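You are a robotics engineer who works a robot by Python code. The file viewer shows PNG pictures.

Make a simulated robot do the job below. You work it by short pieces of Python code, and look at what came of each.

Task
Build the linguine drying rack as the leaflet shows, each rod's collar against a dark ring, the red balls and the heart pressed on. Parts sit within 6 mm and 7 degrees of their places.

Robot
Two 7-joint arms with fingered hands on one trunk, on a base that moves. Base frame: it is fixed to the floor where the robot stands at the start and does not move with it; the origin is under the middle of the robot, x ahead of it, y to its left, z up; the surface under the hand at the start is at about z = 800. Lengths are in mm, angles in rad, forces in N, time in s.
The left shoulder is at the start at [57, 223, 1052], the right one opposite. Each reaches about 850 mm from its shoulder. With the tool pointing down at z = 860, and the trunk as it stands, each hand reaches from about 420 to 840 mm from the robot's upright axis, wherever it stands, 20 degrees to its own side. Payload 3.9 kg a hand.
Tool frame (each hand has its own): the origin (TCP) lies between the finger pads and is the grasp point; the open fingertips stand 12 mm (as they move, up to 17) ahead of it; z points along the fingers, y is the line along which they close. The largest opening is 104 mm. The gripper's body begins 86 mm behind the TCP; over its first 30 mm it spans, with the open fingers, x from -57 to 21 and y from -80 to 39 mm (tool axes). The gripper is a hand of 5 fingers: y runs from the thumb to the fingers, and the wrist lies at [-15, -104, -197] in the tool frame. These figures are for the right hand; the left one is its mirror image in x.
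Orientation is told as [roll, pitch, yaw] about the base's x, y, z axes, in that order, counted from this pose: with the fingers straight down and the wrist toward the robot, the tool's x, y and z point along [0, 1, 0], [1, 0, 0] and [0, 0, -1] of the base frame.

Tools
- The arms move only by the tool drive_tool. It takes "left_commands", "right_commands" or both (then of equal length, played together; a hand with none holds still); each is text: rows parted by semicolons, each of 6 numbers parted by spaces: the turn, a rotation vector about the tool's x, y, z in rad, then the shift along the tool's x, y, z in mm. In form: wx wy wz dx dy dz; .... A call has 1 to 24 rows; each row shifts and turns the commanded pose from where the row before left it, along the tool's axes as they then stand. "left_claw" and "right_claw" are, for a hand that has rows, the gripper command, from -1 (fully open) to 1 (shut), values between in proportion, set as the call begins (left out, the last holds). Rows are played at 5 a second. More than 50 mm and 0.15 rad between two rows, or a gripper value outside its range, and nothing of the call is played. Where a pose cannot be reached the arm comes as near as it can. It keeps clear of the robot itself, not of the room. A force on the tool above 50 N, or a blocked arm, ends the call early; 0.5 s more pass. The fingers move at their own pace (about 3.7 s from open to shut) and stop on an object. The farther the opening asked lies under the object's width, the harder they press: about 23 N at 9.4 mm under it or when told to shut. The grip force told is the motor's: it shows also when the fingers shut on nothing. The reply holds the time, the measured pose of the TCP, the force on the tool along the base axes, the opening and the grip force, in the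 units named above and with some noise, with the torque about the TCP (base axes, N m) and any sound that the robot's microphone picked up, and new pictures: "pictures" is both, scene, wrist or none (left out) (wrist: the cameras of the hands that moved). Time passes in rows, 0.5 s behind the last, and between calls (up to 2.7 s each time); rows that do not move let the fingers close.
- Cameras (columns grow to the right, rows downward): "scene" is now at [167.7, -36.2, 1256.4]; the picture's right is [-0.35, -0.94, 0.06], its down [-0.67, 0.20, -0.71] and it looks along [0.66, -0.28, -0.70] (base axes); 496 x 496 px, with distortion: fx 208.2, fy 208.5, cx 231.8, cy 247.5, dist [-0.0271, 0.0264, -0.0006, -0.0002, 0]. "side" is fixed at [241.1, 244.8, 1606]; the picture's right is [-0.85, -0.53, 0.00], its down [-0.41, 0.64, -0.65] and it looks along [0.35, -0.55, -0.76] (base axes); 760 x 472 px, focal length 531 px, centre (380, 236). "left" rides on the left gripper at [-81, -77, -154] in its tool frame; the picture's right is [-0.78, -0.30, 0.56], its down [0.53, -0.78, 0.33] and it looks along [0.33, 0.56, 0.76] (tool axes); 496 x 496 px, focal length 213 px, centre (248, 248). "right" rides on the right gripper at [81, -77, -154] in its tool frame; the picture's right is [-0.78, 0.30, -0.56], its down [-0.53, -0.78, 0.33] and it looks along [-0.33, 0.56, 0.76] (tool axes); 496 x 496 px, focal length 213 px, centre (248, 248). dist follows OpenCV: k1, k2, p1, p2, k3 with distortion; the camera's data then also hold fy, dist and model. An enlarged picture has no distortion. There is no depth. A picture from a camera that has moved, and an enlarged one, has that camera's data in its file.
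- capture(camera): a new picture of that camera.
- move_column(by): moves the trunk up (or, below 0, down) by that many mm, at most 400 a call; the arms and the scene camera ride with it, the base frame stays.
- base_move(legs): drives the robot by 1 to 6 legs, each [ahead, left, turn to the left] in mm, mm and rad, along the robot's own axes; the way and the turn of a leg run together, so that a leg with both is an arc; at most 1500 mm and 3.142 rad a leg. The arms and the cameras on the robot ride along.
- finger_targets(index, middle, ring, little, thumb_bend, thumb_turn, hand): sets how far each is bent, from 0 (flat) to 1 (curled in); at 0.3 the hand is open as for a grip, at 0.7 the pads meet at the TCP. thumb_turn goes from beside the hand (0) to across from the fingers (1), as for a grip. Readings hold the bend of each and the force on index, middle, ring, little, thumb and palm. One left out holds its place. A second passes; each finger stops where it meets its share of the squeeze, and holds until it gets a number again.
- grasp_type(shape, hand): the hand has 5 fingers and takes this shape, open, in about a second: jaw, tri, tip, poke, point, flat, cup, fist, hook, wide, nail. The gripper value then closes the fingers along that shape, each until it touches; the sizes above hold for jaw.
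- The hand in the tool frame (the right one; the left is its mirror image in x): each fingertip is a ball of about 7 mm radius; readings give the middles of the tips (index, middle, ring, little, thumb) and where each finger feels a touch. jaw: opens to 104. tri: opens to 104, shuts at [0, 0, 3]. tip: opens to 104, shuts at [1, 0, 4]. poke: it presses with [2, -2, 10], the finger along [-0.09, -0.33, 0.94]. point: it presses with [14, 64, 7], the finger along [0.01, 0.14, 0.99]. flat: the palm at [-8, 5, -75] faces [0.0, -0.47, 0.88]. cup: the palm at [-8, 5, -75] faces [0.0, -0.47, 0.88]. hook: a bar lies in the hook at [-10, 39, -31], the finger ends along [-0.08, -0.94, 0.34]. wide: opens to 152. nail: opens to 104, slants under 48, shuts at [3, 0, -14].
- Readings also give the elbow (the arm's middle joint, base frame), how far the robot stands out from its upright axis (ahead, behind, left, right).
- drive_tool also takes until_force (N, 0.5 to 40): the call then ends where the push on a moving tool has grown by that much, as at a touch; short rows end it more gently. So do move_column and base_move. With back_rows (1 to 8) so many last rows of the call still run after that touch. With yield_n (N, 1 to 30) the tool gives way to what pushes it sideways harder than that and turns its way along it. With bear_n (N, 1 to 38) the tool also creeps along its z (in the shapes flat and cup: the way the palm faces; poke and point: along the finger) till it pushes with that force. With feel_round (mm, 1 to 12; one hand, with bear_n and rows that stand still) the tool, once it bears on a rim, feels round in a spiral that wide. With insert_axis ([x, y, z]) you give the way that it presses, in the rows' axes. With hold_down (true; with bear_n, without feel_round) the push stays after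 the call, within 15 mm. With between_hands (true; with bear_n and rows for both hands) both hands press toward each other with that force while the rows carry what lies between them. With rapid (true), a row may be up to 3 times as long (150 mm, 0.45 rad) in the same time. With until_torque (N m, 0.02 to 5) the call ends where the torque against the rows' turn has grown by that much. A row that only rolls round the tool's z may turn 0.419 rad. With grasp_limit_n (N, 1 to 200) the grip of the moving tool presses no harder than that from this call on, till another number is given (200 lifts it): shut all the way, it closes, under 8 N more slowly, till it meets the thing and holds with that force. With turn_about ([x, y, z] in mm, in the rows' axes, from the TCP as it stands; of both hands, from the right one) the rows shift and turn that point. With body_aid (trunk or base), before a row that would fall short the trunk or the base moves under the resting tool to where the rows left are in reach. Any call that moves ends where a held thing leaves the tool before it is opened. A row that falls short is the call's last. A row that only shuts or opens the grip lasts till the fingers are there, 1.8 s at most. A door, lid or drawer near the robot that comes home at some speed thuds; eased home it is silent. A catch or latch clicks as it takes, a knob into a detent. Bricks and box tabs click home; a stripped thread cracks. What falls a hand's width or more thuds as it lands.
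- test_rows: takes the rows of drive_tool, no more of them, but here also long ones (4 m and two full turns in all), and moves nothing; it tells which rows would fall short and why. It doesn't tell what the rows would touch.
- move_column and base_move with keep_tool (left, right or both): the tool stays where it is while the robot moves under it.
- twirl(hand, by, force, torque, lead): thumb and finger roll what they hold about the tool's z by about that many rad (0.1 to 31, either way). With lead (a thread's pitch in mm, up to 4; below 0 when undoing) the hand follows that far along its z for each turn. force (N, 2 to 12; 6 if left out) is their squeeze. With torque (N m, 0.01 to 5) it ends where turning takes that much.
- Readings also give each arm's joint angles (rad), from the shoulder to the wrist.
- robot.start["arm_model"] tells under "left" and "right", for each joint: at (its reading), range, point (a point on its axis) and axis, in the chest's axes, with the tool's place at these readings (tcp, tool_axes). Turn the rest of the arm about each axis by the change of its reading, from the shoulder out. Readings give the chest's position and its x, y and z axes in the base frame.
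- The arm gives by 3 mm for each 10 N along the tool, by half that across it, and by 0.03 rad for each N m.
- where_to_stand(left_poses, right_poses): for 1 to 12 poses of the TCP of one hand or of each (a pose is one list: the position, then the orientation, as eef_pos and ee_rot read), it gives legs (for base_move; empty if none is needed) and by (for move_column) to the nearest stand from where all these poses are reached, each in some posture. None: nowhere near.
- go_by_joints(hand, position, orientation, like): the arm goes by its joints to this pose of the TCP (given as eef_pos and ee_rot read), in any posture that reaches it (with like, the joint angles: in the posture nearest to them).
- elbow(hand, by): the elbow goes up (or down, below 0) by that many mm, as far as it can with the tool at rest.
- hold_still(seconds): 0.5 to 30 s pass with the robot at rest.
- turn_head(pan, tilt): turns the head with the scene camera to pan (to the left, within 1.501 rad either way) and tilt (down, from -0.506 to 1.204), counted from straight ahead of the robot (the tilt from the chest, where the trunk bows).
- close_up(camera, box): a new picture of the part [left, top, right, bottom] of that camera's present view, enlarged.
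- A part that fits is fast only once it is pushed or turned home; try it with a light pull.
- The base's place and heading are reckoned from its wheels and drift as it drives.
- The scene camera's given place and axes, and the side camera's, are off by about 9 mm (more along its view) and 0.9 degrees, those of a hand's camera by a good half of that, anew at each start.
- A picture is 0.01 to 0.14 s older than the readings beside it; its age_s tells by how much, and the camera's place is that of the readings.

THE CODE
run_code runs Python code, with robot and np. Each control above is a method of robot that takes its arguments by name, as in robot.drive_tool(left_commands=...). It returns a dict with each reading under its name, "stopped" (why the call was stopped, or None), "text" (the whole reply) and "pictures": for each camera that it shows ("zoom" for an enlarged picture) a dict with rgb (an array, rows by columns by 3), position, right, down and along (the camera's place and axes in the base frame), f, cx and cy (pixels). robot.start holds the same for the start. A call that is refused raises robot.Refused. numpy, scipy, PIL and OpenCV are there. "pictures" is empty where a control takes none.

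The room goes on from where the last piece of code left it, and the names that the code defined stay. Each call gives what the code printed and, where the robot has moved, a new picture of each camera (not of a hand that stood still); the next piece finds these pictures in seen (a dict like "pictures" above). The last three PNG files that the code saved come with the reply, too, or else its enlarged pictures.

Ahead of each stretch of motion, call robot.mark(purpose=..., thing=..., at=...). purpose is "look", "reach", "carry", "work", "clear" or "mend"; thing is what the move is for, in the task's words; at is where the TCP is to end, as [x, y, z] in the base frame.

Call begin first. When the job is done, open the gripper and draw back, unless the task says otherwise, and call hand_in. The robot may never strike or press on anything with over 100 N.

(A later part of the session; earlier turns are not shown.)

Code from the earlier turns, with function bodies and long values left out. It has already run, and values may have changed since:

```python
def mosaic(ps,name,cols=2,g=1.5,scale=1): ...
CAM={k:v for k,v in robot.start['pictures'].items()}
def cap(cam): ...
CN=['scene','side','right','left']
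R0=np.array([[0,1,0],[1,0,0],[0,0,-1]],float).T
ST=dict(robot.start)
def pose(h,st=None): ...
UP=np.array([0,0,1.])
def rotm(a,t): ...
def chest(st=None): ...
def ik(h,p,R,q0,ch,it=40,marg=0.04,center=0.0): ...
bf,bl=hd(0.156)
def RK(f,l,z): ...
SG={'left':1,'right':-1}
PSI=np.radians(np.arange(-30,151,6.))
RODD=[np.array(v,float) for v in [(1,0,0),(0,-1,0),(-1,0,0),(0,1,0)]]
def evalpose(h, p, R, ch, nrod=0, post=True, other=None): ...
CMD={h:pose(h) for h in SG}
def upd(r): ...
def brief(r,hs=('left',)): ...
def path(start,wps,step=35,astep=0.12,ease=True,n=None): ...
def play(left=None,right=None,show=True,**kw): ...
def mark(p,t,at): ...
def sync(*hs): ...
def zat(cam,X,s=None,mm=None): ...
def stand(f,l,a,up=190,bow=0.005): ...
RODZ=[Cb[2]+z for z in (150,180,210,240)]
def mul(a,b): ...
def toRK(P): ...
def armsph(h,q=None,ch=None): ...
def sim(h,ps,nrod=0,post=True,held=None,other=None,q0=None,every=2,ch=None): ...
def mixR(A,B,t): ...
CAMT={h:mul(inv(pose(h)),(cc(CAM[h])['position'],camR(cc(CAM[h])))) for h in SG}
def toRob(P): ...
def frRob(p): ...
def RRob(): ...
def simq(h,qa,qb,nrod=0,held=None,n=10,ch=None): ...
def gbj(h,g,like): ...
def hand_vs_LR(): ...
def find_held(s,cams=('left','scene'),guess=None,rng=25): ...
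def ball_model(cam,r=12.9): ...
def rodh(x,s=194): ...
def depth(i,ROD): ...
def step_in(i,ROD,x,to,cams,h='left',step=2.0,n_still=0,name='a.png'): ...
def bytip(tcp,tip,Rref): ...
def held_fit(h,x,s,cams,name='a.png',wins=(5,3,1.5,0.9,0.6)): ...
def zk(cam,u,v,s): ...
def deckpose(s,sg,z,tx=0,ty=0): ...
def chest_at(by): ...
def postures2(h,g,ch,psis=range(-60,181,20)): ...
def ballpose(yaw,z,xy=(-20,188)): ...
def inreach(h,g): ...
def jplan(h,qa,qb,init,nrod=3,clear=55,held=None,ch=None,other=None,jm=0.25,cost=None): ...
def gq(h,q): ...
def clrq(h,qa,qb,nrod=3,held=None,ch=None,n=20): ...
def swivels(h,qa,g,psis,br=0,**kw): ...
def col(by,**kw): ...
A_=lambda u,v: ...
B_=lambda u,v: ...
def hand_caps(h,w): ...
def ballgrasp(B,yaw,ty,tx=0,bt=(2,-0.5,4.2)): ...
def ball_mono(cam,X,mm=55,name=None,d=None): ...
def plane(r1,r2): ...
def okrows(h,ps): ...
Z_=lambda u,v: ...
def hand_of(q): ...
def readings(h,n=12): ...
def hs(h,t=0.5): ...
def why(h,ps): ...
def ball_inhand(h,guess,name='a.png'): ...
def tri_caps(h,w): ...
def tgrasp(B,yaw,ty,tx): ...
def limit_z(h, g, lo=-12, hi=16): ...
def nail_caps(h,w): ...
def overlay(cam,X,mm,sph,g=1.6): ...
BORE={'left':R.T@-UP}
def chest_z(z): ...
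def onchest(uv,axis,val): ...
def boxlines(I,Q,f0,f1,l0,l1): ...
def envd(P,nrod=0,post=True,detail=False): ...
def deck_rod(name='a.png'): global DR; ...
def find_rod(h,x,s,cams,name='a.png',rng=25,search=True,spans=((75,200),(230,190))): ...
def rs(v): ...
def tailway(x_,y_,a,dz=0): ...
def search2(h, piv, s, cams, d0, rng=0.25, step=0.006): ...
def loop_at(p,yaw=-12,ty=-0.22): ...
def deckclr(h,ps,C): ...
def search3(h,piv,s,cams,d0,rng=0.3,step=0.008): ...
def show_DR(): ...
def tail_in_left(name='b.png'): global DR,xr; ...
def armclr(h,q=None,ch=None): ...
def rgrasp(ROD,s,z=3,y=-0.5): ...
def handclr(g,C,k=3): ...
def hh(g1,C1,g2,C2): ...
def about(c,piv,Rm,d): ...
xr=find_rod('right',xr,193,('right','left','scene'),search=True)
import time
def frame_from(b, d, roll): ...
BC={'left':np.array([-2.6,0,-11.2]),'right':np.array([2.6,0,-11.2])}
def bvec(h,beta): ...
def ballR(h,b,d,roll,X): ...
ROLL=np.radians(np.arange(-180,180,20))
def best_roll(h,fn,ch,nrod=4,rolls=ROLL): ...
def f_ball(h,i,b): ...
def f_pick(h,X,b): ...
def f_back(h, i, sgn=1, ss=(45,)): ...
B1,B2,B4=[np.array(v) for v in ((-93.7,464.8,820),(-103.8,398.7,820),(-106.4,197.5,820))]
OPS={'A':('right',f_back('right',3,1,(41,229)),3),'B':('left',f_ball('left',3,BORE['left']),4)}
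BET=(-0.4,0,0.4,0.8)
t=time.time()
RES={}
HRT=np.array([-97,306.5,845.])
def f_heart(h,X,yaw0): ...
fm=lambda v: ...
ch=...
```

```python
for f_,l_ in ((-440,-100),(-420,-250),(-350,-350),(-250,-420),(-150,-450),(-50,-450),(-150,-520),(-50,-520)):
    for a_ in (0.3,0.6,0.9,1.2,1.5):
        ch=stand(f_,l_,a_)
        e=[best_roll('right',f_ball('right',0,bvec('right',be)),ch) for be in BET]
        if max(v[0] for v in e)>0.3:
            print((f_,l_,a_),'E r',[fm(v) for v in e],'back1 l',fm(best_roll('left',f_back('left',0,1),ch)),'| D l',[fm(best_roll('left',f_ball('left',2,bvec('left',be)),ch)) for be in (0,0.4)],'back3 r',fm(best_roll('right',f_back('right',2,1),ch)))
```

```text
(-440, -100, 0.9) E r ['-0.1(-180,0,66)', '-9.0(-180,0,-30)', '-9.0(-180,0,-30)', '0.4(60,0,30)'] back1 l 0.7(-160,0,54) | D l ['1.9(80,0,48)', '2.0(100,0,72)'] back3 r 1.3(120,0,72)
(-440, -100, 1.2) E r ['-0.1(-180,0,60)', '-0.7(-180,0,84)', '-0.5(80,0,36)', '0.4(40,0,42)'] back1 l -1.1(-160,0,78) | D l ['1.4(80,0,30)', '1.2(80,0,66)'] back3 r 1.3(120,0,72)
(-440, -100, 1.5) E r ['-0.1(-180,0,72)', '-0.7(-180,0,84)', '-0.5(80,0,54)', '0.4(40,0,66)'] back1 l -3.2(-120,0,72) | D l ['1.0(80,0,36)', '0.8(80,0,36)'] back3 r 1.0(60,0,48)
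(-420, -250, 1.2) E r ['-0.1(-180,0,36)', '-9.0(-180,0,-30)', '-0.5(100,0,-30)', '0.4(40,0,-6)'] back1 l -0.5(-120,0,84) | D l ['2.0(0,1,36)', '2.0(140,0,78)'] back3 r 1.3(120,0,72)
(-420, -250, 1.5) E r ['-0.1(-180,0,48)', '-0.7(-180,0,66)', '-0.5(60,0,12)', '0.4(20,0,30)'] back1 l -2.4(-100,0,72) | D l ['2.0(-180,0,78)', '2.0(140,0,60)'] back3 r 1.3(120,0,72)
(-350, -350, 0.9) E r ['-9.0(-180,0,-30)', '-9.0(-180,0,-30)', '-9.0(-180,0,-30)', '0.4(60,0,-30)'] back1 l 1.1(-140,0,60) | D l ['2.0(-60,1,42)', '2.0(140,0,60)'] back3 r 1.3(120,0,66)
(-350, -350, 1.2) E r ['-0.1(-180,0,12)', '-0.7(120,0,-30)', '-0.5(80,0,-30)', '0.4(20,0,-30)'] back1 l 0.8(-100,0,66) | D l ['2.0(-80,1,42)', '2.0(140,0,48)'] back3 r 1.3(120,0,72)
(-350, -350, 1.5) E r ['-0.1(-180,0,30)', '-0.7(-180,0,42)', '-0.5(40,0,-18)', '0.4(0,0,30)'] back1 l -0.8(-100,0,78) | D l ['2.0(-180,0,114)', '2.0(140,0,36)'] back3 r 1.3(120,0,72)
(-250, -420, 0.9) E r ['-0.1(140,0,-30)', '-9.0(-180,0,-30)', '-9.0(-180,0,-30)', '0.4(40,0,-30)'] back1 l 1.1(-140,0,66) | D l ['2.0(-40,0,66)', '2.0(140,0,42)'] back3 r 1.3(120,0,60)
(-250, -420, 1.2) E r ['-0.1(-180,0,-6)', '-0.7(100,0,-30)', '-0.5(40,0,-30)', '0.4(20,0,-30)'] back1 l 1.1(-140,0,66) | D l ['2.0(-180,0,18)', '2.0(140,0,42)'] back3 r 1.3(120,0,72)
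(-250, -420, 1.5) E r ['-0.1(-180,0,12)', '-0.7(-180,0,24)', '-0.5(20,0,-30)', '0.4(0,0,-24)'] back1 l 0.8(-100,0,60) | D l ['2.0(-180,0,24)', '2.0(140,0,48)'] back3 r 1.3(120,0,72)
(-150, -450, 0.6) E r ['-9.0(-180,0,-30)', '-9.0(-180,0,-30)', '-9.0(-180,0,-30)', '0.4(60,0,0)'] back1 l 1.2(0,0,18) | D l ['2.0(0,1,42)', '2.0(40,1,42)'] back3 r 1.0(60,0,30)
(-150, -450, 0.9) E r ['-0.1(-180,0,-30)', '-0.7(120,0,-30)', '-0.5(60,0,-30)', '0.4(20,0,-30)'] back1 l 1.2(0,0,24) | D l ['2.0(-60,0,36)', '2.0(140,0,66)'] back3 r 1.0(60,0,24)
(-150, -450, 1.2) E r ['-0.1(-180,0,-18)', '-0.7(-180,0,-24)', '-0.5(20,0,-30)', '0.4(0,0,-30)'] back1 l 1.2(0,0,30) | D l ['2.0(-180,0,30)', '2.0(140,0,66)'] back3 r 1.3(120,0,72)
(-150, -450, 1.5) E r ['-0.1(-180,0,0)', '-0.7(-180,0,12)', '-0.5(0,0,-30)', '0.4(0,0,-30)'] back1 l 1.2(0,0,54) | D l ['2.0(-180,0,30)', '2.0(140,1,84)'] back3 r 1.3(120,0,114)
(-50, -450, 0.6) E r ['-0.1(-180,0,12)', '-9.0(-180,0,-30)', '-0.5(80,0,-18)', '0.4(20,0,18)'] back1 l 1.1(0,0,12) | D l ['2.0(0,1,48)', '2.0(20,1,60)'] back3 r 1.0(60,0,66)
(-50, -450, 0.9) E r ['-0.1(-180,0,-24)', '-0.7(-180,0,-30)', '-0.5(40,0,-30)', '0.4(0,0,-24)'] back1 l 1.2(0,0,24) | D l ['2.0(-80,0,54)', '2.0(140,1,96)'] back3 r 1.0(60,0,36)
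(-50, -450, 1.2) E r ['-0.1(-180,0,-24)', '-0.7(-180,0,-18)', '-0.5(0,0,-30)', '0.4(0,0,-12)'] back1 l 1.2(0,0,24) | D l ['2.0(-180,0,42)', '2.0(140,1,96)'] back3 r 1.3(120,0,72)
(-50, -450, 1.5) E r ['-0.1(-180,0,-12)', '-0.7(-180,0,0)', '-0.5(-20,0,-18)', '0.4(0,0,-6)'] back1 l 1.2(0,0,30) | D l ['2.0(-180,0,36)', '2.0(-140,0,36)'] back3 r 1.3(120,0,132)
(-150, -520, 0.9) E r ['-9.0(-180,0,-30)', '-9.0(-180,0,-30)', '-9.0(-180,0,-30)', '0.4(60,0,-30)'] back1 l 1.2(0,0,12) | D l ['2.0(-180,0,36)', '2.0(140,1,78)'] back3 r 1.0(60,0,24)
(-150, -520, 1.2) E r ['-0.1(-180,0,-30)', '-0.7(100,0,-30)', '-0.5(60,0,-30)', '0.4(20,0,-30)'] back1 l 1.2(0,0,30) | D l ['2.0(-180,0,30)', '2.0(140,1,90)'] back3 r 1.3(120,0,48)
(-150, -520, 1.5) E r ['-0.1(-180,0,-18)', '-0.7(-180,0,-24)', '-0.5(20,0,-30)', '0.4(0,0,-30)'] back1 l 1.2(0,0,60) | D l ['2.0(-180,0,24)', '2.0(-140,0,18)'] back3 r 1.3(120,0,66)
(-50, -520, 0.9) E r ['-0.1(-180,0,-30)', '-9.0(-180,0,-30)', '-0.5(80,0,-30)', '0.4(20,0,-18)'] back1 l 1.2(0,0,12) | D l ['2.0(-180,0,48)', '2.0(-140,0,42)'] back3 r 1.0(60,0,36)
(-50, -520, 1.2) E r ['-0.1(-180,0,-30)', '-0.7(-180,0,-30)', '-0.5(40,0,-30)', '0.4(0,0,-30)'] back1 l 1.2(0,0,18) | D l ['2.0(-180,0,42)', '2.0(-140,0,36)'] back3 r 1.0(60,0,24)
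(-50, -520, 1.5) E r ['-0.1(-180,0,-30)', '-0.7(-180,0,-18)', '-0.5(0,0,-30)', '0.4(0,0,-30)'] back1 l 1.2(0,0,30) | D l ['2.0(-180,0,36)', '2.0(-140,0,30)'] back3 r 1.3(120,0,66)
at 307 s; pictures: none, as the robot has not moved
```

```python
x0,y0,h0=ST['robot x, y, heading']; hr=np.arctan2(bf[1],bf[0]); print(toRK(np.array([x0,y0,0])),h0-hr)
def leg_to(f_,l_,a_):
    x0,y0,h0=ST['robot x, y, heading']; th=np.arctan2(bf[1],bf[0])+a_-h0; d=toRob(RK(f_,l_,0))[:2]
    V=np.array([[np.sin(th),np.cos(th)-1],[1-np.cos(th),np.sin(th)]])/th if abs(th)>1e-6 else np.eye(2)
    return np.r_[np.linalg.solve(V,d),th]
def along_leg(leg,t):
    th=leg[2]*t; V=np.array([[np.sin(th),np.cos(th)-1],[1-np.cos(th),np.sin(th)]])/th if abs(th)>1e-6 else np.eye(2)
    return np.r_[V@leg[:2]*t,0],rotm([0,0,1],th)
HR=np.array([np.r_[xr[0]+xr[1][:,0]*s,8] for s in np.linspace(0,300,11)])
def ride(leg,held={},nrod=3,n=8):
    parts={h:armsph(h) for h in ('left','right')}
    for h,H in held.items(): g=pose(h); parts['held '+h]=np.c_[g[0]+H[:,:3]@g[1].T,H[:,3]]
    parts['head']=np.r_[CAM['scene']['position'],90][None]
    parts['shoulders']=np.array([np.r_[chest()[0]+chest()[1]@[38,s*223,0],75] for s in (1,-1)])
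    for t in np.linspace(0,1,n+1):
        p,R=along_leg(leg,t); o=[]
        for k,S in parts.items():
            W=np.array([frRob(p+R@v) for v in toRob(S[:,:3])]); D={a:v-S[:,3] for a,v in envd(toRK(W),nrod,True,True).items()}
            o.append((k,)+min((int(v.min()),a) for a,v in D.items()))
        print('%.2f'%t,toRK(frRob(p)).round()[:2],o)
leg=leg_to(-545,100,0); print(leg); ride(leg,{'right':HR})
```

```text
[-445.777   63.003    0.   ] -0.6085608431098349
[-107.4      5.657    0.609]
0.00 [-446.   63.] [('left', 16, 'table'), ('right', 41, 'leg'), ('held right', 138, 'leg'), ('head', 28, 'rod3'), ('shoulders', 2, 'table')]
0.12 [-457.   71.] [('left', 42, 'table'), ('right', 41, 'leg'), ('held right', 158, 'leg'), ('head', 8, 'rod3'), ('shoulders', 13, 'table')]
0.25 [-468.   78.] [('left', 69, 'table'), ('right', 43, 'leg'), ('held right', 176, 'leg'), ('head', -7, 'rod3'), ('shoulders', 29, 'table')]
0.38 [-480.   84.] [('left', 98, 'table'), ('right', 48, 'leg'), ('held right', 192, 'leg'), ('head', -16, 'rod3'), ('shoulders', 48, 'table')]
0.50 [-493.   89.] [('left', 128, 'table'), ('right', 60, 'leg'), ('held right', 206, 'leg'), ('head', -17, 'rod3'), ('shoulders', 70, 'table')]
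0.62 [-505.   93.] [('left', 159, 'table'), ('right', 76, 'leg'), ('held right', 217, 'leg'), ('head', -8, 'rod3'), ('shoulders', 94, 'table')]
0.75 [-518.   97.] [('left', 192, 'table'), ('right', 96, 'leg'), ('held right', 227, 'leg'), ('head', 6, 'rod3'), ('shoulders', 120, 'table')]
0.88 [-532.   99.] [('left', 225, 'table'), ('right', 118, 'leg'), ('held right', 234, 'leg'), ('head', 26, 'rod3'), ('shoulders', 147, 'table')]
1.00 [-545.  100.] [('left', 258, 'table'), ('right', 130, 'leg'), ('held right', 239, 'leg'), ('head', 48, 'rod3'), ('shoulders', 176, 'table')]
at 307 s; pictures: none, as the robot has not moved
```

```python
leg=np.array([-120.,0,0]); ride(leg,{'right':HR},n=3)
mark('carry','rod',pose('right')[0]+RRob()@np.array([-120,0,0.]))
r=upd(robot.base_move(legs=[[float(v) for v in leg]])); sync('left','right'); brief(r,('left','right')); print(r['robot x, y, heading'])
for c_ in CN: cap(c_)
xr=find_rod('right',xr,193,('right','left','scene'),search=False); DR=mul(hand_of(CAM['right']),xr); show_DR(); print(armclr('left'),armclr('right'))
```

```text
0.00 [-446.   63.] [('left', 16, 'table'), ('right', 41, 'leg'), ('held right', 138, 'leg'), ('head', 28, 'rod3'), ('shoulders', 2, 'table')]
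0.33 [-479.   86.] [('left', 49, 'table'), ('right', 74, 'leg'), ('held right', 178, 'leg'), ('head', 33, 'rod3'), ('shoulders', 23, 'table')]
0.67 [-511.  109.] [('left', 82, 'table'), ('right', 107, 'leg'), ('held right', 218, 'leg'), ('head', 50, 'rod3'), ('shoulders', 49, 'table')]
1.00 [-544.  132.] [('left', 115, 'table'), ('right', 140, 'leg'), ('held right', 258, 'leg'), ('head', 74, 'rod3'), ('shoulders', 78, 'table')]
t 308.5 stopped: None {'left_touch': [[-0.1, 11.9, -10.1], None, None, None, [-3.0, -13.6, -10.0]], 'right_touch': [[5.8, 3.8, 4.1], [-10.9, 3.2, 3.1], [-26.8, 2.8, 2.0], None, [0.0, -7.6, 3.6]]}
  left pos [ 239.2 -380.7  250.3] rpy [-0.222 -0.003 -0.729] err [0. 0. 0.] [0. 0. 0.] F [0.3, -0.4, -0.4] T [0.01, 0.04, 0.03] w 19.5 gf 6.6 ff [6.7, 0.0, 0.0, 0.0, 7.5, 0.0]
    q [-0.337, 0.445, -0.599, 1.761, 2.285, 0.291, -1.923] elbow [141.4, -52.4, 648.3] chest [139.3, -443.7, 883.9]
  right pos [ 178.1 -486.6  284.5] rpy [-0.007 -0.002  2.709] err [0. 0. 0.] [0. 0. 0.] F [0.2, -0.4, 0.6] T [0.02, 0.03, 0.0] w 8.1 gf 10.0 ff [5.7, 1.7, 1.2, 0.0, 8.3, 0.0]
    q [0.653, 0.278, -1.426, 1.642, 0.867, -1.55, -1.843] elbow [102.9, -751.3, 551.0] chest [139.3, -443.7, 883.9]
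[49.3, -403.4, -0.45]
in hand [ 0.957 -3.223  1.218] [-1.    -0.027  0.004]
[[153.5, -216.4, 281.4], [154.0, -161.4, 281.6], [154.9, -62.4, 282.0], [155.3, -18.4, 282.1], [156.1, 71.6, 282.5], [156.2, 83.6, 282.5]]
[(157, 'table', 0), (188, 'tray', 0)] [(200, 'leg', 29), (278, 'table', 29)]
at 309 s; pictures: scene, right, left, side, a.png
```

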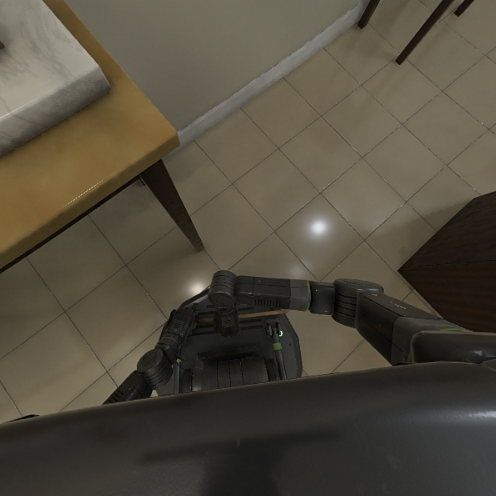

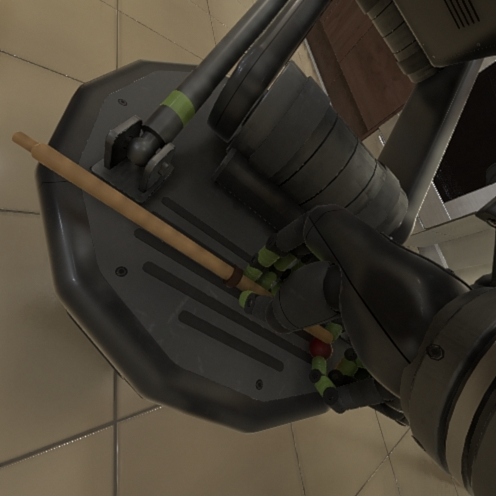

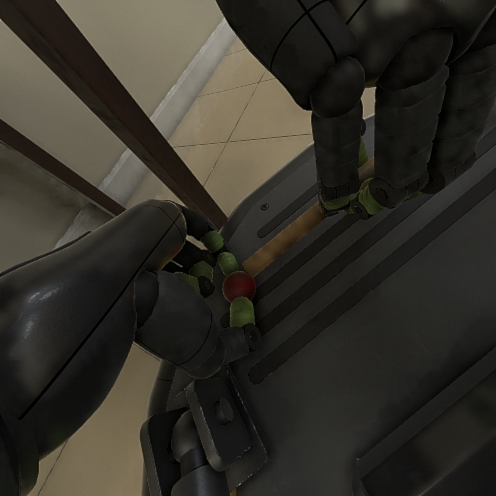

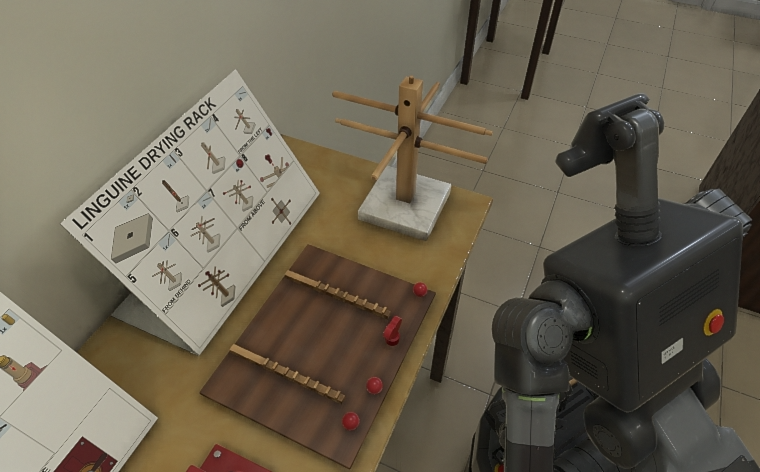

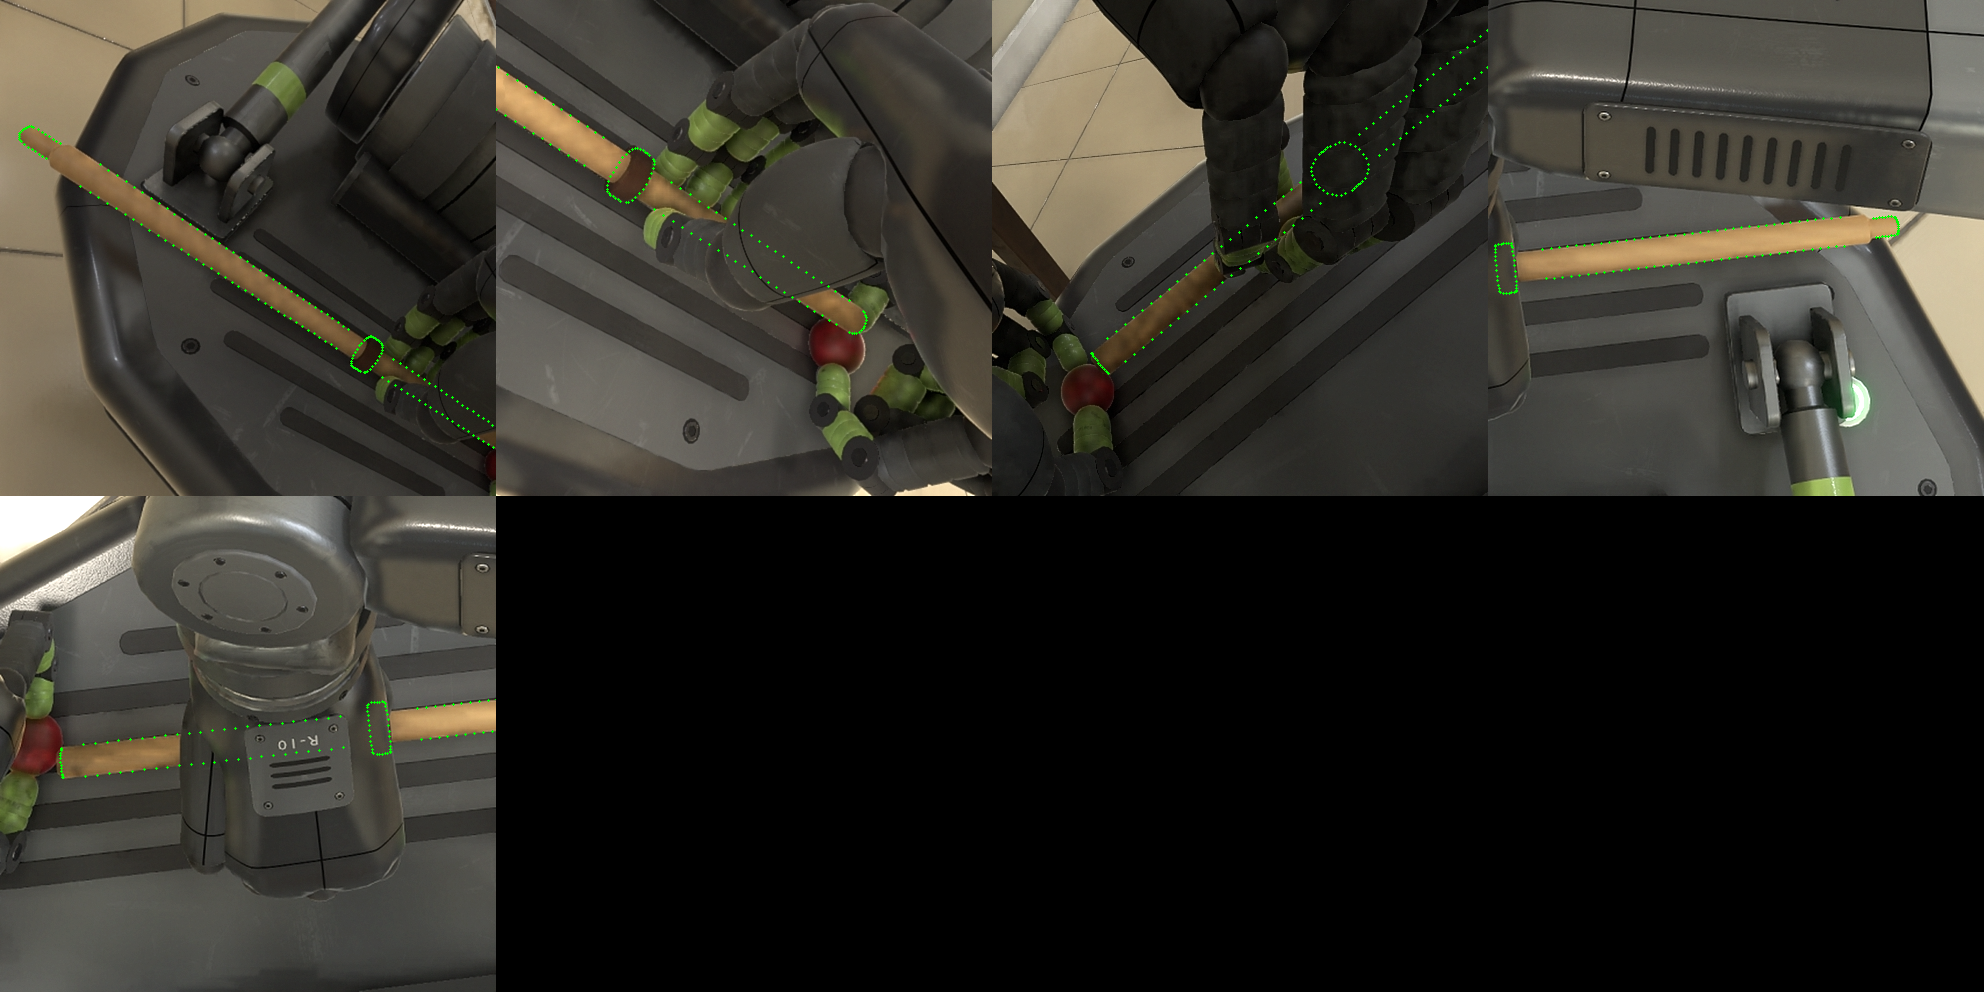

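```python
chF=stand(-545,100,0)
def list_roll(h,fn,ch,nrod=4,rolls=ROLL,thr=0.5):
    for ro in rolls:
        gs=fn(ro); ev=[evalpose(h,*g,ch,nrod) for g in gs]; sc=np.min([e[0] for e in ev],0)
        if sc.max()<thr: continue
        g=gs[0]; print(int(round(np.degrees(ro))),'cam',(g[0]+g[1]@CAMT[h][0]).round(),'wrist',(g[0]+g[1]@[15*SG[h],-104,-197]).round(),'y',g[1][:,1].round(2))
        for br in (0,1):
            ok=np.where(sc[br]>min(1,sc[br].max()-0.05))[0]
            if sc[br].max()>thr: k=ok[len(ok)//2]; print('     br',br,'%.1f'%sc[br].max(),'psi',np.degrees(PSI[ok[[0,-1]]]).round(),ev[0][1][br,k].round(2))
list_roll('left',OPS['B'][1],chF)
list_roll('right',OPS['A'][1],chF,3)
```

```text
-180 cam [  17.  317. 1139.] wrist [ -92.  328. 1173.] y [ 0. -0. -1.]
     br 0 2.0 psi [ -6. 114.] [ 0.85  0.63 -0.75  1.69  1.41 -1.07  2.67]
     br 1 2.0 psi [ -6. 120.] [ 0.92  0.68 -0.87  1.69 -1.67  0.99 -0.46]
-160 cam [  -8.  317. 1141.] wrist [-121.  328. 1136.] y [ 0.34 -0.   -0.94]
     br 0 2.0 psi [  0. 120.] [ 0.71  0.66 -0.73  1.78  1.24 -0.8   2.48]
     br 1 2.0 psi [  0. 120.] [ 0.79  0.71 -0.84  1.78 -1.87  0.72 -0.62]
-140 cam [ -32.  317. 1134.] wrist [-137.  328. 1090.] y [ 0.64 -0.   -0.77]
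     br 0 2.0 psi [  6. 120.] [ 0.67  0.71 -0.84  1.78  1.17 -0.41  2.27]
     br 1 2.0 psi [  6. 120.] [ 0.67  0.71 -0.84  1.78 -1.97  0.41 -0.87]
-120 cam [ -52.  317. 1119.] wrist [-135.  328. 1042.] y [ 0.87 -0.   -0.5 ]
     br 0 1.8 psi [  6. 120.] [ 0.69  0.72 -0.99  1.69  2.45 -0.05  0.73]
     br 1 1.8 psi [  6. 120.] [ 0.69  0.72 -0.99  1.69 -0.69  0.05 -2.42]
-100 cam [ -65.  317. 1098.] wrist [-118.  328.  998.] y [ 0.98 -0.   -0.17]
     br 0 1.7 psi [  6. 126.] [ 0.84  0.71 -1.28  1.51 -2.25 -0.46 -1.03]
     br 1 1.7 psi [  6. 126.] [ 0.93  0.72 -1.42  1.51  1.05  0.52  2.02]
-80 cam [ -71.  317. 1074.] wrist [-86. 328. 962.] y [ 0.98 -0.    0.17]
     br 0 1.1 psi [  0. 126.] [ 0.93  0.61 -1.44  1.26 -2.31 -0.85 -1.16]
     br 1 1.1 psi [ 30. 126.] [ 0.86  0.6  -1.31  1.26  0.71  0.81  2.04]
-60 cam [ -69.  317. 1050.] wrist [-44. 328. 939.] y [ 0.87 -0.    0.5 ]
     br 0 0.8 psi [-30. 132.] [ 0.86  0.43 -1.22  0.93 -2.67 -1.15 -1.15]
     br 1 0.8 psi [-30. 132.] [ 0.73  0.36 -0.88  0.93  0.13  1.11  2.15]
120 cam [  69.  317. 1090.] wrist [  44.  328. 1201.] y [-0.87 -0.   -0.5 ]
     br 0 0.9 psi [ 96. 102.] [ 1.59  0.45 -1.8   0.94  2.68 -1.45  2.78]
     br 1 2.0 psi [ 48. 132.] [ 1.49  0.46 -1.57  0.94 -0.66  1.5  -0.28]
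140 cam [  58.  317. 1112.] wrist [  -4.  328. 1208.] y [-0.64 -0.   -0.77]
     br 0 1.6 psi [ 90. 108.] [ 1.64  0.6  -1.82  1.26  2.53 -1.1   2.65]
     br 1 2.0 psi [ 30. 126.] [ 1.35  0.6  -1.32  1.26 -1.01  1.29 -0.3 ]
160 cam [  40.  317. 1129.] wrist [ -51.  328. 1198.] y [-0.34 -0.   -0.94]
     br 0 2.0 psi [ 18. 114.] [ 1.29  0.71 -1.29  1.51  1.92 -1.01  2.76]
     br 1 2.0 psi [ 18. 126.] [ 1.2   0.69 -1.16  1.51 -1.31  1.09 -0.36]
-20 cam [-119.   46.  938.] wrist [-150.  -56.  905.] y [-0.34  0.    0.94]
     br 0 0.6 psi [ 60. 102.] [ 0.85  0.5  -1.58  1.33 -1.68 -1.68  2.31]
     br 1 0.6 psi [  6. 102.] [ 0.52  0.42 -1.01  1.33  1.05  1.36 -0.73]
40 cam [-174.   46. 1107.] wrist [-218.  -56. 1117.] y [0.64 0.   0.77]
     br 0 1.3 psi [ 12. 108.] [ 0.7   0.69 -0.99  2.1  -0.43 -1.17  1.27]
60 cam [-151.   46. 1164.] wrist [-189.  -56. 1188.] y [0.87 0.   0.5 ]
     br 0 1.4 psi [  6. 108.] [ 0.89  0.66 -0.95  2.07  0.12 -1.37  1.06]
80 cam [-110.   46. 1210.] wrist [-137.  -56. 1246.] y [0.98 0.   0.17]
     br 0 1.4 psi [ -6. 108.] [ 1.    0.54 -0.83  1.89  0.5  -1.59  0.86]
     br 1 1.4 psi [ 54. 108.] [ 1.46  0.72 -1.43  1.89 -2.39  1.33 -1.92]
100 cam [ -55.   46. 1239.] wrist [ -68.  -56. 1282.] y [ 0.98  0.   -0.17]
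     br 0 1.4 psi [ 48. 114.] [ 1.55  0.61 -1.43  1.58  1.16 -1.43  0.98]
     br 1 1.4 psi [ 48. 114.] [ 1.55  0.61 -1.43  1.58 -1.98  1.43 -2.16]
120 cam [   6.   46. 1247.] wrist [   8.  -56. 1292.] y [ 0.87  0.   -0.5 ]
     br 0 1.4 psi [ 66. 120.] [ 1.71  0.43 -1.67  1.16  1.62 -1.49  0.73]
     br 1 1.1 psi [ 78. 102.] [ 1.65  0.43 -1.56  1.16 -1.61  1.55 -2.41]
at 309 s; pictures: none, as the robot has not moved
```

```python
cl,cr=CMD['left'],CMD['right']
SL=(frRob([185,195,330]),rotm(UP,-0.25)@cl[1]); SR=(frRob([255,-150,345]),rotm(UP,-0.15)@cr[1])
pl=path(cl,[(frRob([172,125,275]),mixR(cl[1],SL[1],0.2)),SL],n=12); pr=path(cr,[(frRob([175,-65,298]),mixR(cr[1],SR[1],0.2)),SR],n=12)
print(why('left',pl)[:60],why('right',pr)[:60])
deckclr('left',pl,nail_caps('left',20))
print('rod-left',[hh(a,nail_caps('left',20),b,HR)[0] for a,b in zip(pl,pr)])
print('tip',[toRob(b[0]+b[1]@xr[0]).round().tolist() for b in pr[::3]])
ql=sim('left',pl,3,every=4); qr=sim('right',pr,3,held=HR,every=4)
z0=chest()[0][2]
for z in (951,1025,1100,1175,1245):
    ch=chest_z(z); o=[]
    ql=sim('left',[(SL[0]+UP*(z-z0),SL[1])],3,q0=ql,ch=ch,other=armsph('right',qr,ch)); qr=sim('right',[(SR[0]+UP*(z-z0),SR[1])],3,q0=qr,ch=ch,held=HR,other=armsph('left',ql,ch))
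```

```text
every row is in reach
left fingertips at the last pose, as n every row is in reach
right fingertips at the last pose, as 
strut, ankle, shank, bracket, deck [23. 58. 79. -5. 14.] [1 0 0 1 0]
rod-left [np.float64(20.1), np.float64(33.5), np.float64(51.1), np.float64(70.5), np.float64(90.6), np.float64(111.0), np.float64(131.6), np.float64(152.4), np.float64(173.2), np.float64(194.1), np.float64(207.7), np.float64(214.0)]
tip [[156.0, -220.0, 285.0], [173.0, -265.0, 298.0], [193.0, -303.0, 316.0], [218.0, -334.0, 336.0]]
0 [-355.  125.  255.] [-0.32  0.48 -0.63  1.78  2.29  0.32 -1.9 ] m0.57  [(35, 'self', 22), (64, 'other', 22), (115, 'table', 0)]
4 [-326.  143.  288.] [-0.25  0.73 -0.75  1.93  2.39  0.4  -1.85] m0.47  [(30, 'self', 22), (89, 'other', 16), (89, 'table', 0)]
8 [-299.  170.  317.] [-0.18  0.97 -0.83  2.04  2.43  0.4  -1.77] m0.44  [(40, 'self', 22), (41, 'table', 2), (97, 'tray', 1)]
11 [-287.  185.  330.] [-0.15  1.08 -0.86  2.07  2.39  0.37 -1.68] m0.44  [(4, 'table', 2), (53, 'self', 22), (63, 'tray', 2)]
0 [-438.   20.  286.] [ 0.66  0.3  -1.43  1.66  0.89 -1.54 -1.85] m0.46  [(12, 'other', 34), (99, 'self', 0), (147, 'leg', 21)]
4 [-446.  -46.  306.] [ 0.73  0.49 -1.39  1.8   0.99 -1.53 -1.86] m0.48  [(56, 'other', 34), (99, 'self', 0), (158, 'leg', 21)]
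8 [-437. -109.  331.] [ 0.82  0.64 -1.34  1.87  1.13 -1.52 -1.9 ] m0.49  [(99, 'self', 0), (121, 'other', 34), (168, 'leg', 21)]
11 [-427. -138.  345.] [ 0.88  0.7  -1.33  1.88  1.21 -1.52 -1.91] m0.49  [(99, 'self', 0), (154, 'other', 34), (175, 'leg', 21)]
0 [-287.  185.  397.] [-0.11  1.11 -0.93  2.06  2.45  0.37 -1.69] m0.41  [(-6, 'table', 2), (37, 'tray', 2), (51, 'self', 22)]
0 [-427. -138.  412.] [ 0.86  0.68 -1.35  1.83  1.25 -1.51 -1.93] m0.49  [(99, 'self', 0), (175, 'leg', 21), (183, 'table', 21)]
0 [-287.  185.  471.] [-0.02  1.12 -1.1   2.02  2.63  0.37 -1.75] m0.23  [(23, 'table', 2), (41, 'self', 22), (44, 'tray', 2)]
0 [-427. -138.  486.] [ 0.8   0.63 -1.39  1.68  1.34 -1.5  -2.01] m0.51  [(99, 'self', 0), (157, 'table', 21), (175, 'leg', 21)]
0 [-287.  185.  546.] [ 0.05  1.11 -1.22  1.98  2.73  0.37 -1.76] m0.13  [(36, 'self', 22), (51, 'table', 4), (80, 'tray', 3)]
0 [-427. -138.  561.] [ 0.76  0.59 -1.42  1.57  1.4  -1.5  -2.08] m0.51  [(99, 'self', 0), (142, 'table', 21), (175, 'leg', 21)]
0 [-287.  185.  621.] [ 0.1   1.1  -1.32  1.95  2.79  0.36 -1.76] m0.07  [(33, 'self', 22), (56, 'table', 21), (99, 'tray', 21)]
0 [-427. -138.  636.] [ 0.72  0.56 -1.44  1.48  1.44 -1.5  -2.13] m0.51  [(99, 'self', 0), (145, 'table', 21), (181, 'leg', 21)]
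0 [-287.  185.  691.] [ 0.13  1.1  -1.36  1.94  2.77  0.36 -1.73] m0.09  [(33, 'self', 22), (41, 'table', 17), (90, 'tray', 17)]
0 [-427. -138.  706.] [ 0.72  0.55 -1.45  1.47  1.45 -1.49 -2.13] m0.51  [(99, 'self', 0), (167, 'table', 21), (200, 'leg', 34)]
at 309 s; pictures: scene, side
```

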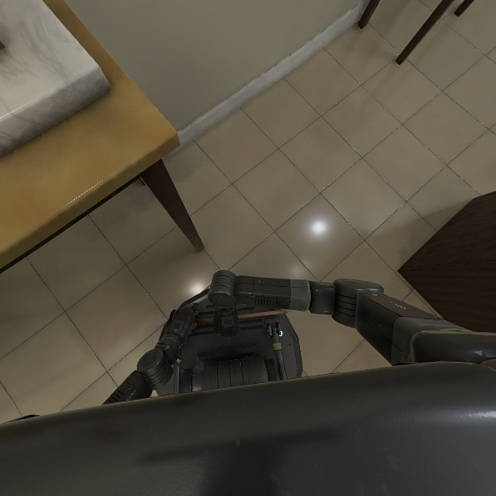

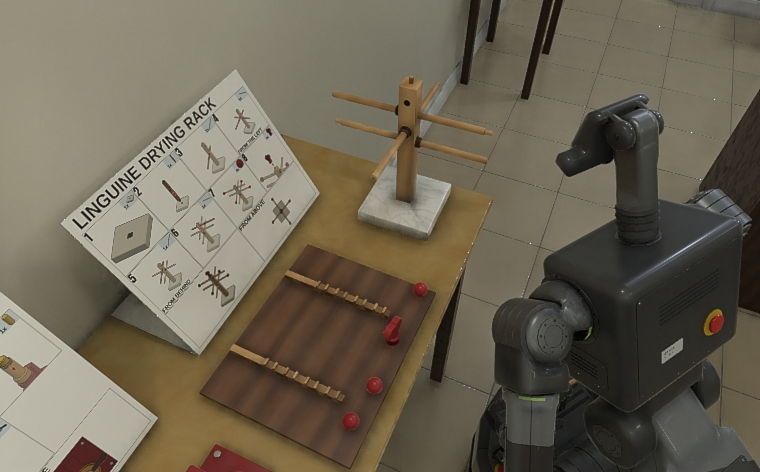

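```python
def lean(R,rx,ry,rz=0): A=RRob(); return A@rotm([0,0,1],rz)@rotm([1,0,0],rx)@rotm([0,1,0],ry)@A.T@R
for rx,ry in ((0,0),(0,-0.25),(0.2,-0.2),(0.2,0.0),(0,0.2),(-0.2,0)):
    SL=(frRob([250,100,280]),lean(cl[1],rx,ry)); q=np.array(ST['left_joint angles']); o=[]
    for g in path(cl,[SL],n=8): q=ik('left',*g,q,chest(),center=0.1)[0]
    o.append(q.round(2))
    for z in (951,1025,1100,1175,1245): q=ik('left',SL[0]+UP*(z-z0),SL[1],q,chest_z(z),center=0.1)[0]
    print(rx,ry,o[0],q.round(2))
```

```text
0 0 [ 0.01  0.64 -0.88  1.89  2.61  0.57 -1.93] [ 0.19  0.71 -1.35  1.71  2.82  0.62 -1.66]
0 -0.25 [-0.31  0.33 -0.46  1.78  1.94  0.16 -1.77] [-0.27  0.52 -0.8   1.65  2.34  0.38 -1.77]
0.2 -0.2 [-0.19  0.43 -0.71  1.85  2.17  0.57 -2.01] [-0.21  0.5  -0.89  1.71  2.53  0.66 -2.06]
0.2 0.0 [-0.01  0.53 -0.87  1.92  2.58  0.82 -2.13] [ 0.16  0.62 -1.32  1.73  2.82  0.89 -1.83]
0 0.2 [ 0.77  0.8  -1.73  1.92  2.82  0.82 -1.41] [ 1.07  0.45 -2.53  1.68  2.82  0.69 -0.6 ]
-0.2 0 [-0.01  0.69 -0.82  1.81  2.52  0.28 -1.71] [ 0.08  0.73 -1.19  1.63  2.72  0.31 -1.54]
at 309 s; pictures: none, as the robot has not moved
```

```python
SL=(frRob([290,105,285]),lean(cl[1],0.12,-0.35)); SR=(frRob([255,-150,335]),rotm(UP,-0.15)@cr[1])
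pl=path(cl,[(frRob([185,108,264]),mixR(cl[1],SL[1],0.15)),SL],n=13); pr=path(cr,[(frRob([175,-65,296]),mixR(cr[1],SR[1],0.2)),SR],n=13)
print(why('left',pl)[:60],why('right',pr)[:60])
deckclr('left',pl,nail_caps('left',20))
print('rod-left',[hh(a,nail_caps('left',20),b,HR)[0] for a,b in zip(pl,pr)])
ql=sim('left',pl,3,every=3,other=armsph('right',ik('right',*SR,ST['right_joint angles'],chest())[0])); qr=sim('right',pr,3,held=HR,every=6)
for z in (951,1025,1100,1175,1245):
    ch=chest_z(z); o=[]
    ql=sim('left',[(SL[0]+UP*(z-z0),SL[1])],3,q0=ql,ch=ch,other=armsph('right',qr,ch)); qr=sim('right',[(SR[0]+UP*(z-z0),SR[1])],3,q0=qr,ch=ch,held=HR,other=armsph('left',ql,ch))
```

```text
every row is in reach
left fingertips at the last pose, as n every row is in reach
right fingertips at the last pose, as 
strut, ankle, shank, bracket, deck [27. 57. 77.  0. 12.] [0 0 0 0 0]
rod-left [np.float64(20.4), np.float64(31.0), np.float64(44.3), np.float64(58.1), np.float64(70.9), np.float64(82.1), np.float64(91.6), np.float64(100.0), np.float64(107.0), np.float64(113.0), np.float64(117.9), np.float64(120.8), np.float64(122.1)]
0 [-355.  121.  254.] [-0.33  0.46 -0.61  1.77  2.26  0.31 -1.9 ] m0.60  [(35, 'self', 21), (118, 'table', 0), (161, 'tray', 0)]
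3 [-325.  107.  268.] [-0.29  0.5  -0.64  1.82  2.21  0.36 -1.85] m0.65  [(45, 'self', 21), (112, 'table', 0), (155, 'tray', 0)]
6 [-297.   89.  278.] [-0.25  0.48 -0.63  1.83  2.1   0.38 -1.81] m0.68  [(56, 'self', 21), (111, 'table', 0), (153, 'leg', 12)]
9 [-269.   67.  284.] [-0.21  0.44 -0.62  1.81  1.95  0.38 -1.75] m0.70  [(63, 'self', 5), (111, 'table', 0), (122, 'leg', 12)]
12 [-252.   51.  285.] [-0.17  0.41 -0.62  1.78  1.85  0.38 -1.7 ] m0.74  [(67, 'self', 5), (101, 'leg', 12), (111, 'table', 0)]
0 [-438.   21.  286.] [ 0.66  0.3  -1.43  1.66  0.88 -1.54 -1.85] m0.47  [(12, 'other', 34), (99, 'self', 0), (147, 'leg', 21)]
6 [-445.  -68.  309.] [ 0.76  0.55 -1.38  1.81  1.04 -1.51 -1.88] m0.49  [(77, 'other', 34), (99, 'self', 0), (161, 'leg', 21)]
12 [-427. -138.  335.] [ 0.88  0.69 -1.34  1.85  1.21 -1.5  -1.93] m0.51  [(99, 'self', 0), (151, 'other', 34), (175, 'leg', 21)]
0 [-252.   51.  352.] [-0.18  0.43 -0.64  1.76  1.94  0.39 -1.75] m0.75  [(65, 'self', 5), (101, 'leg', 12), (128, 'table', 0)]
0 [-427. -138.  402.] [ 0.86  0.67 -1.36  1.8   1.25 -1.49 -1.95] m0.51  [(99, 'self', 0), (120, 'other', 34), (175, 'leg', 21)]
0 [-252.   51.  426.] [-0.2   0.46 -0.71  1.71  2.12  0.42 -1.83] m0.74  [(50, 'self', 21), (101, 'leg', 12), (152, 'table', 2)]
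0 [-427. -138.  476.] [ 0.79  0.62 -1.4   1.65  1.34 -1.48 -2.03] m0.52  [(99, 'self', 0), (120, 'other', 34), (161, 'table', 21)]
0 [-252.   51.  501.] [-0.21  0.47 -0.76  1.66  2.21  0.44 -1.84] m0.65  [(38, 'self', 21), (101, 'leg', 12), (104, 'table', 17)]
0 [-427. -138.  551.] [ 0.75  0.58 -1.43  1.54  1.39 -1.48 -2.1 ] m0.53  [(99, 'self', 0), (120, 'other', 34), (143, 'table', 21)]
0 [-252.   51.  576.] [-0.21  0.48 -0.8   1.62  2.27  0.45 -1.84] m0.60  [(31, 'self', 21), (65, 'table', 17), (101, 'leg', 12)]
0 [-427. -138.  626.] [ 0.72  0.54 -1.45  1.45  1.43 -1.48 -2.15] m0.53  [(99, 'self', 0), (120, 'other', 34), (143, 'table', 21)]
0 [-252.   51.  646.] [-0.2   0.49 -0.82  1.62  2.27  0.46 -1.83] m0.59  [(30, 'self', 21), (46, 'table', 17), (101, 'leg', 12)]
0 [-427. -138.  696.] [ 0.71  0.54 -1.46  1.43  1.44 -1.48 -2.15] m0.53  [(99, 'self', 0), (120, 'other', 34), (163, 'table', 21)]
at 309 s; pictures: scene, side
```

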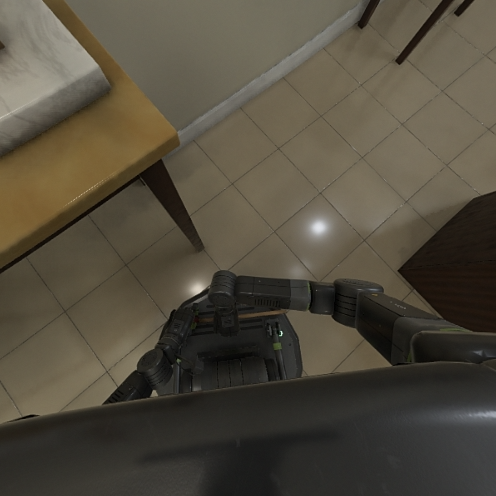

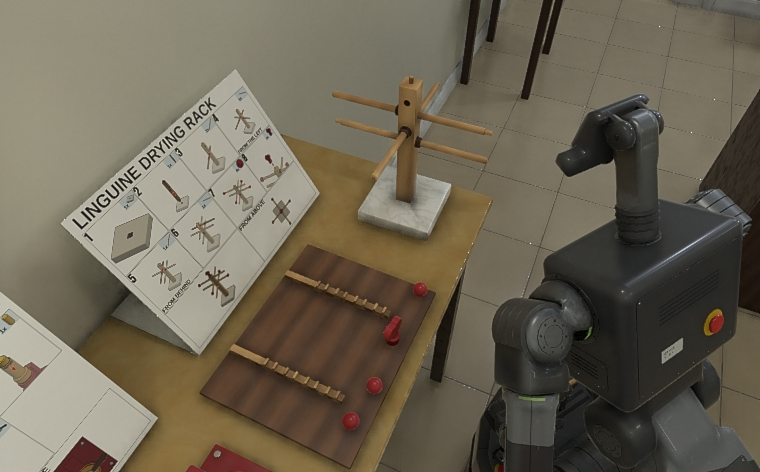

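```python
mark('carry','rod',SR[0])
r=play(left=[cl]+pl,right=pr)
for c_ in CN: cap(c_)
xr=find_rod('right',xr,193,('right','scene'),search=False); DR=mul(hand_of(CAM['right']),xr); show_DR(); print(armclr('left'),armclr('right'))
L=hand_of(CAM['left']); Bc=L[0]+L[1]@BC['left']
mosaic([zat(c_,Bc,mm=70) for c_ in ('left','right','scene')],'c.png',cols=3,g=1.6)
```

```text
t 312.2 stopped: None {'left_touch': [[0.2, 11.6, -9.3], None, None, None, [-2.4, -12.4, -9.4]], 'right_touch': [[4.9, 3.4, 4.1], [-10.7, 3.0, 2.9], [-27.3, 3.7, 1.3], None, [-0.1, -8.0, 3.1]], "left joints allow a turn about the tool's z of": [1.92, -0.349], "right joints allow a turn about the tool's z of": [2.967, -2.443]}
  left pos [ 356.9 -435.5  285.5] rpy [-0.001 -0.298 -0.781] err [ 0.8 -0.5  0.5] [0.003 0.002 0.003] F [0.7, 0.6, 1.1] T [0.01, 0.02, 0.01] w 19.5 gf 6.8 ff [7.1, 0.1, 0.0, 0.1, 8.0, 0.0]
    q [-0.269, 0.265, -0.426, 1.787, 1.937, 0.197, -1.929] elbow [126.0, -103.5, 623.1] chest [139.5, -444.7, 884.4]
  right pos [ 214.2 -648.1  333.4] rpy [-0.008 -0.003  2.564] err [ 0.5  1.3 -1.6] [0.001 0.    0.005] F [-0.2, -0.1, -0.7] T [-0.01, -0.02, 0.05] w 8.1 gf 10.0 ff [5.6, 1.8, 1.2, 0.0, 8.4, 0.0]
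    q [0.775, 0.658, -1.206, 1.854, 1.141, -1.592, -1.963] elbow [73.1, -867.5, 612.8] chest [139.5, -444.7, 884.4]
in hand [ 1.009 -3.195  1.126] [-1.    -0.027  0.004]
[[228.1, -343.3, 331.7], [236.6, -289.0, 331.9], [251.9, -191.2, 332.4], [258.7, -147.7, 332.6], [272.6, -58.8, 333.0], [274.4, -46.9, 333.0]]
[(157, 'table', 0), (188, 'tray', 0)] [(227, 'leg', 29), (267, 'table', 29)]
at 312 s; pictures: scene, right, left, side, a.png, c.png
```

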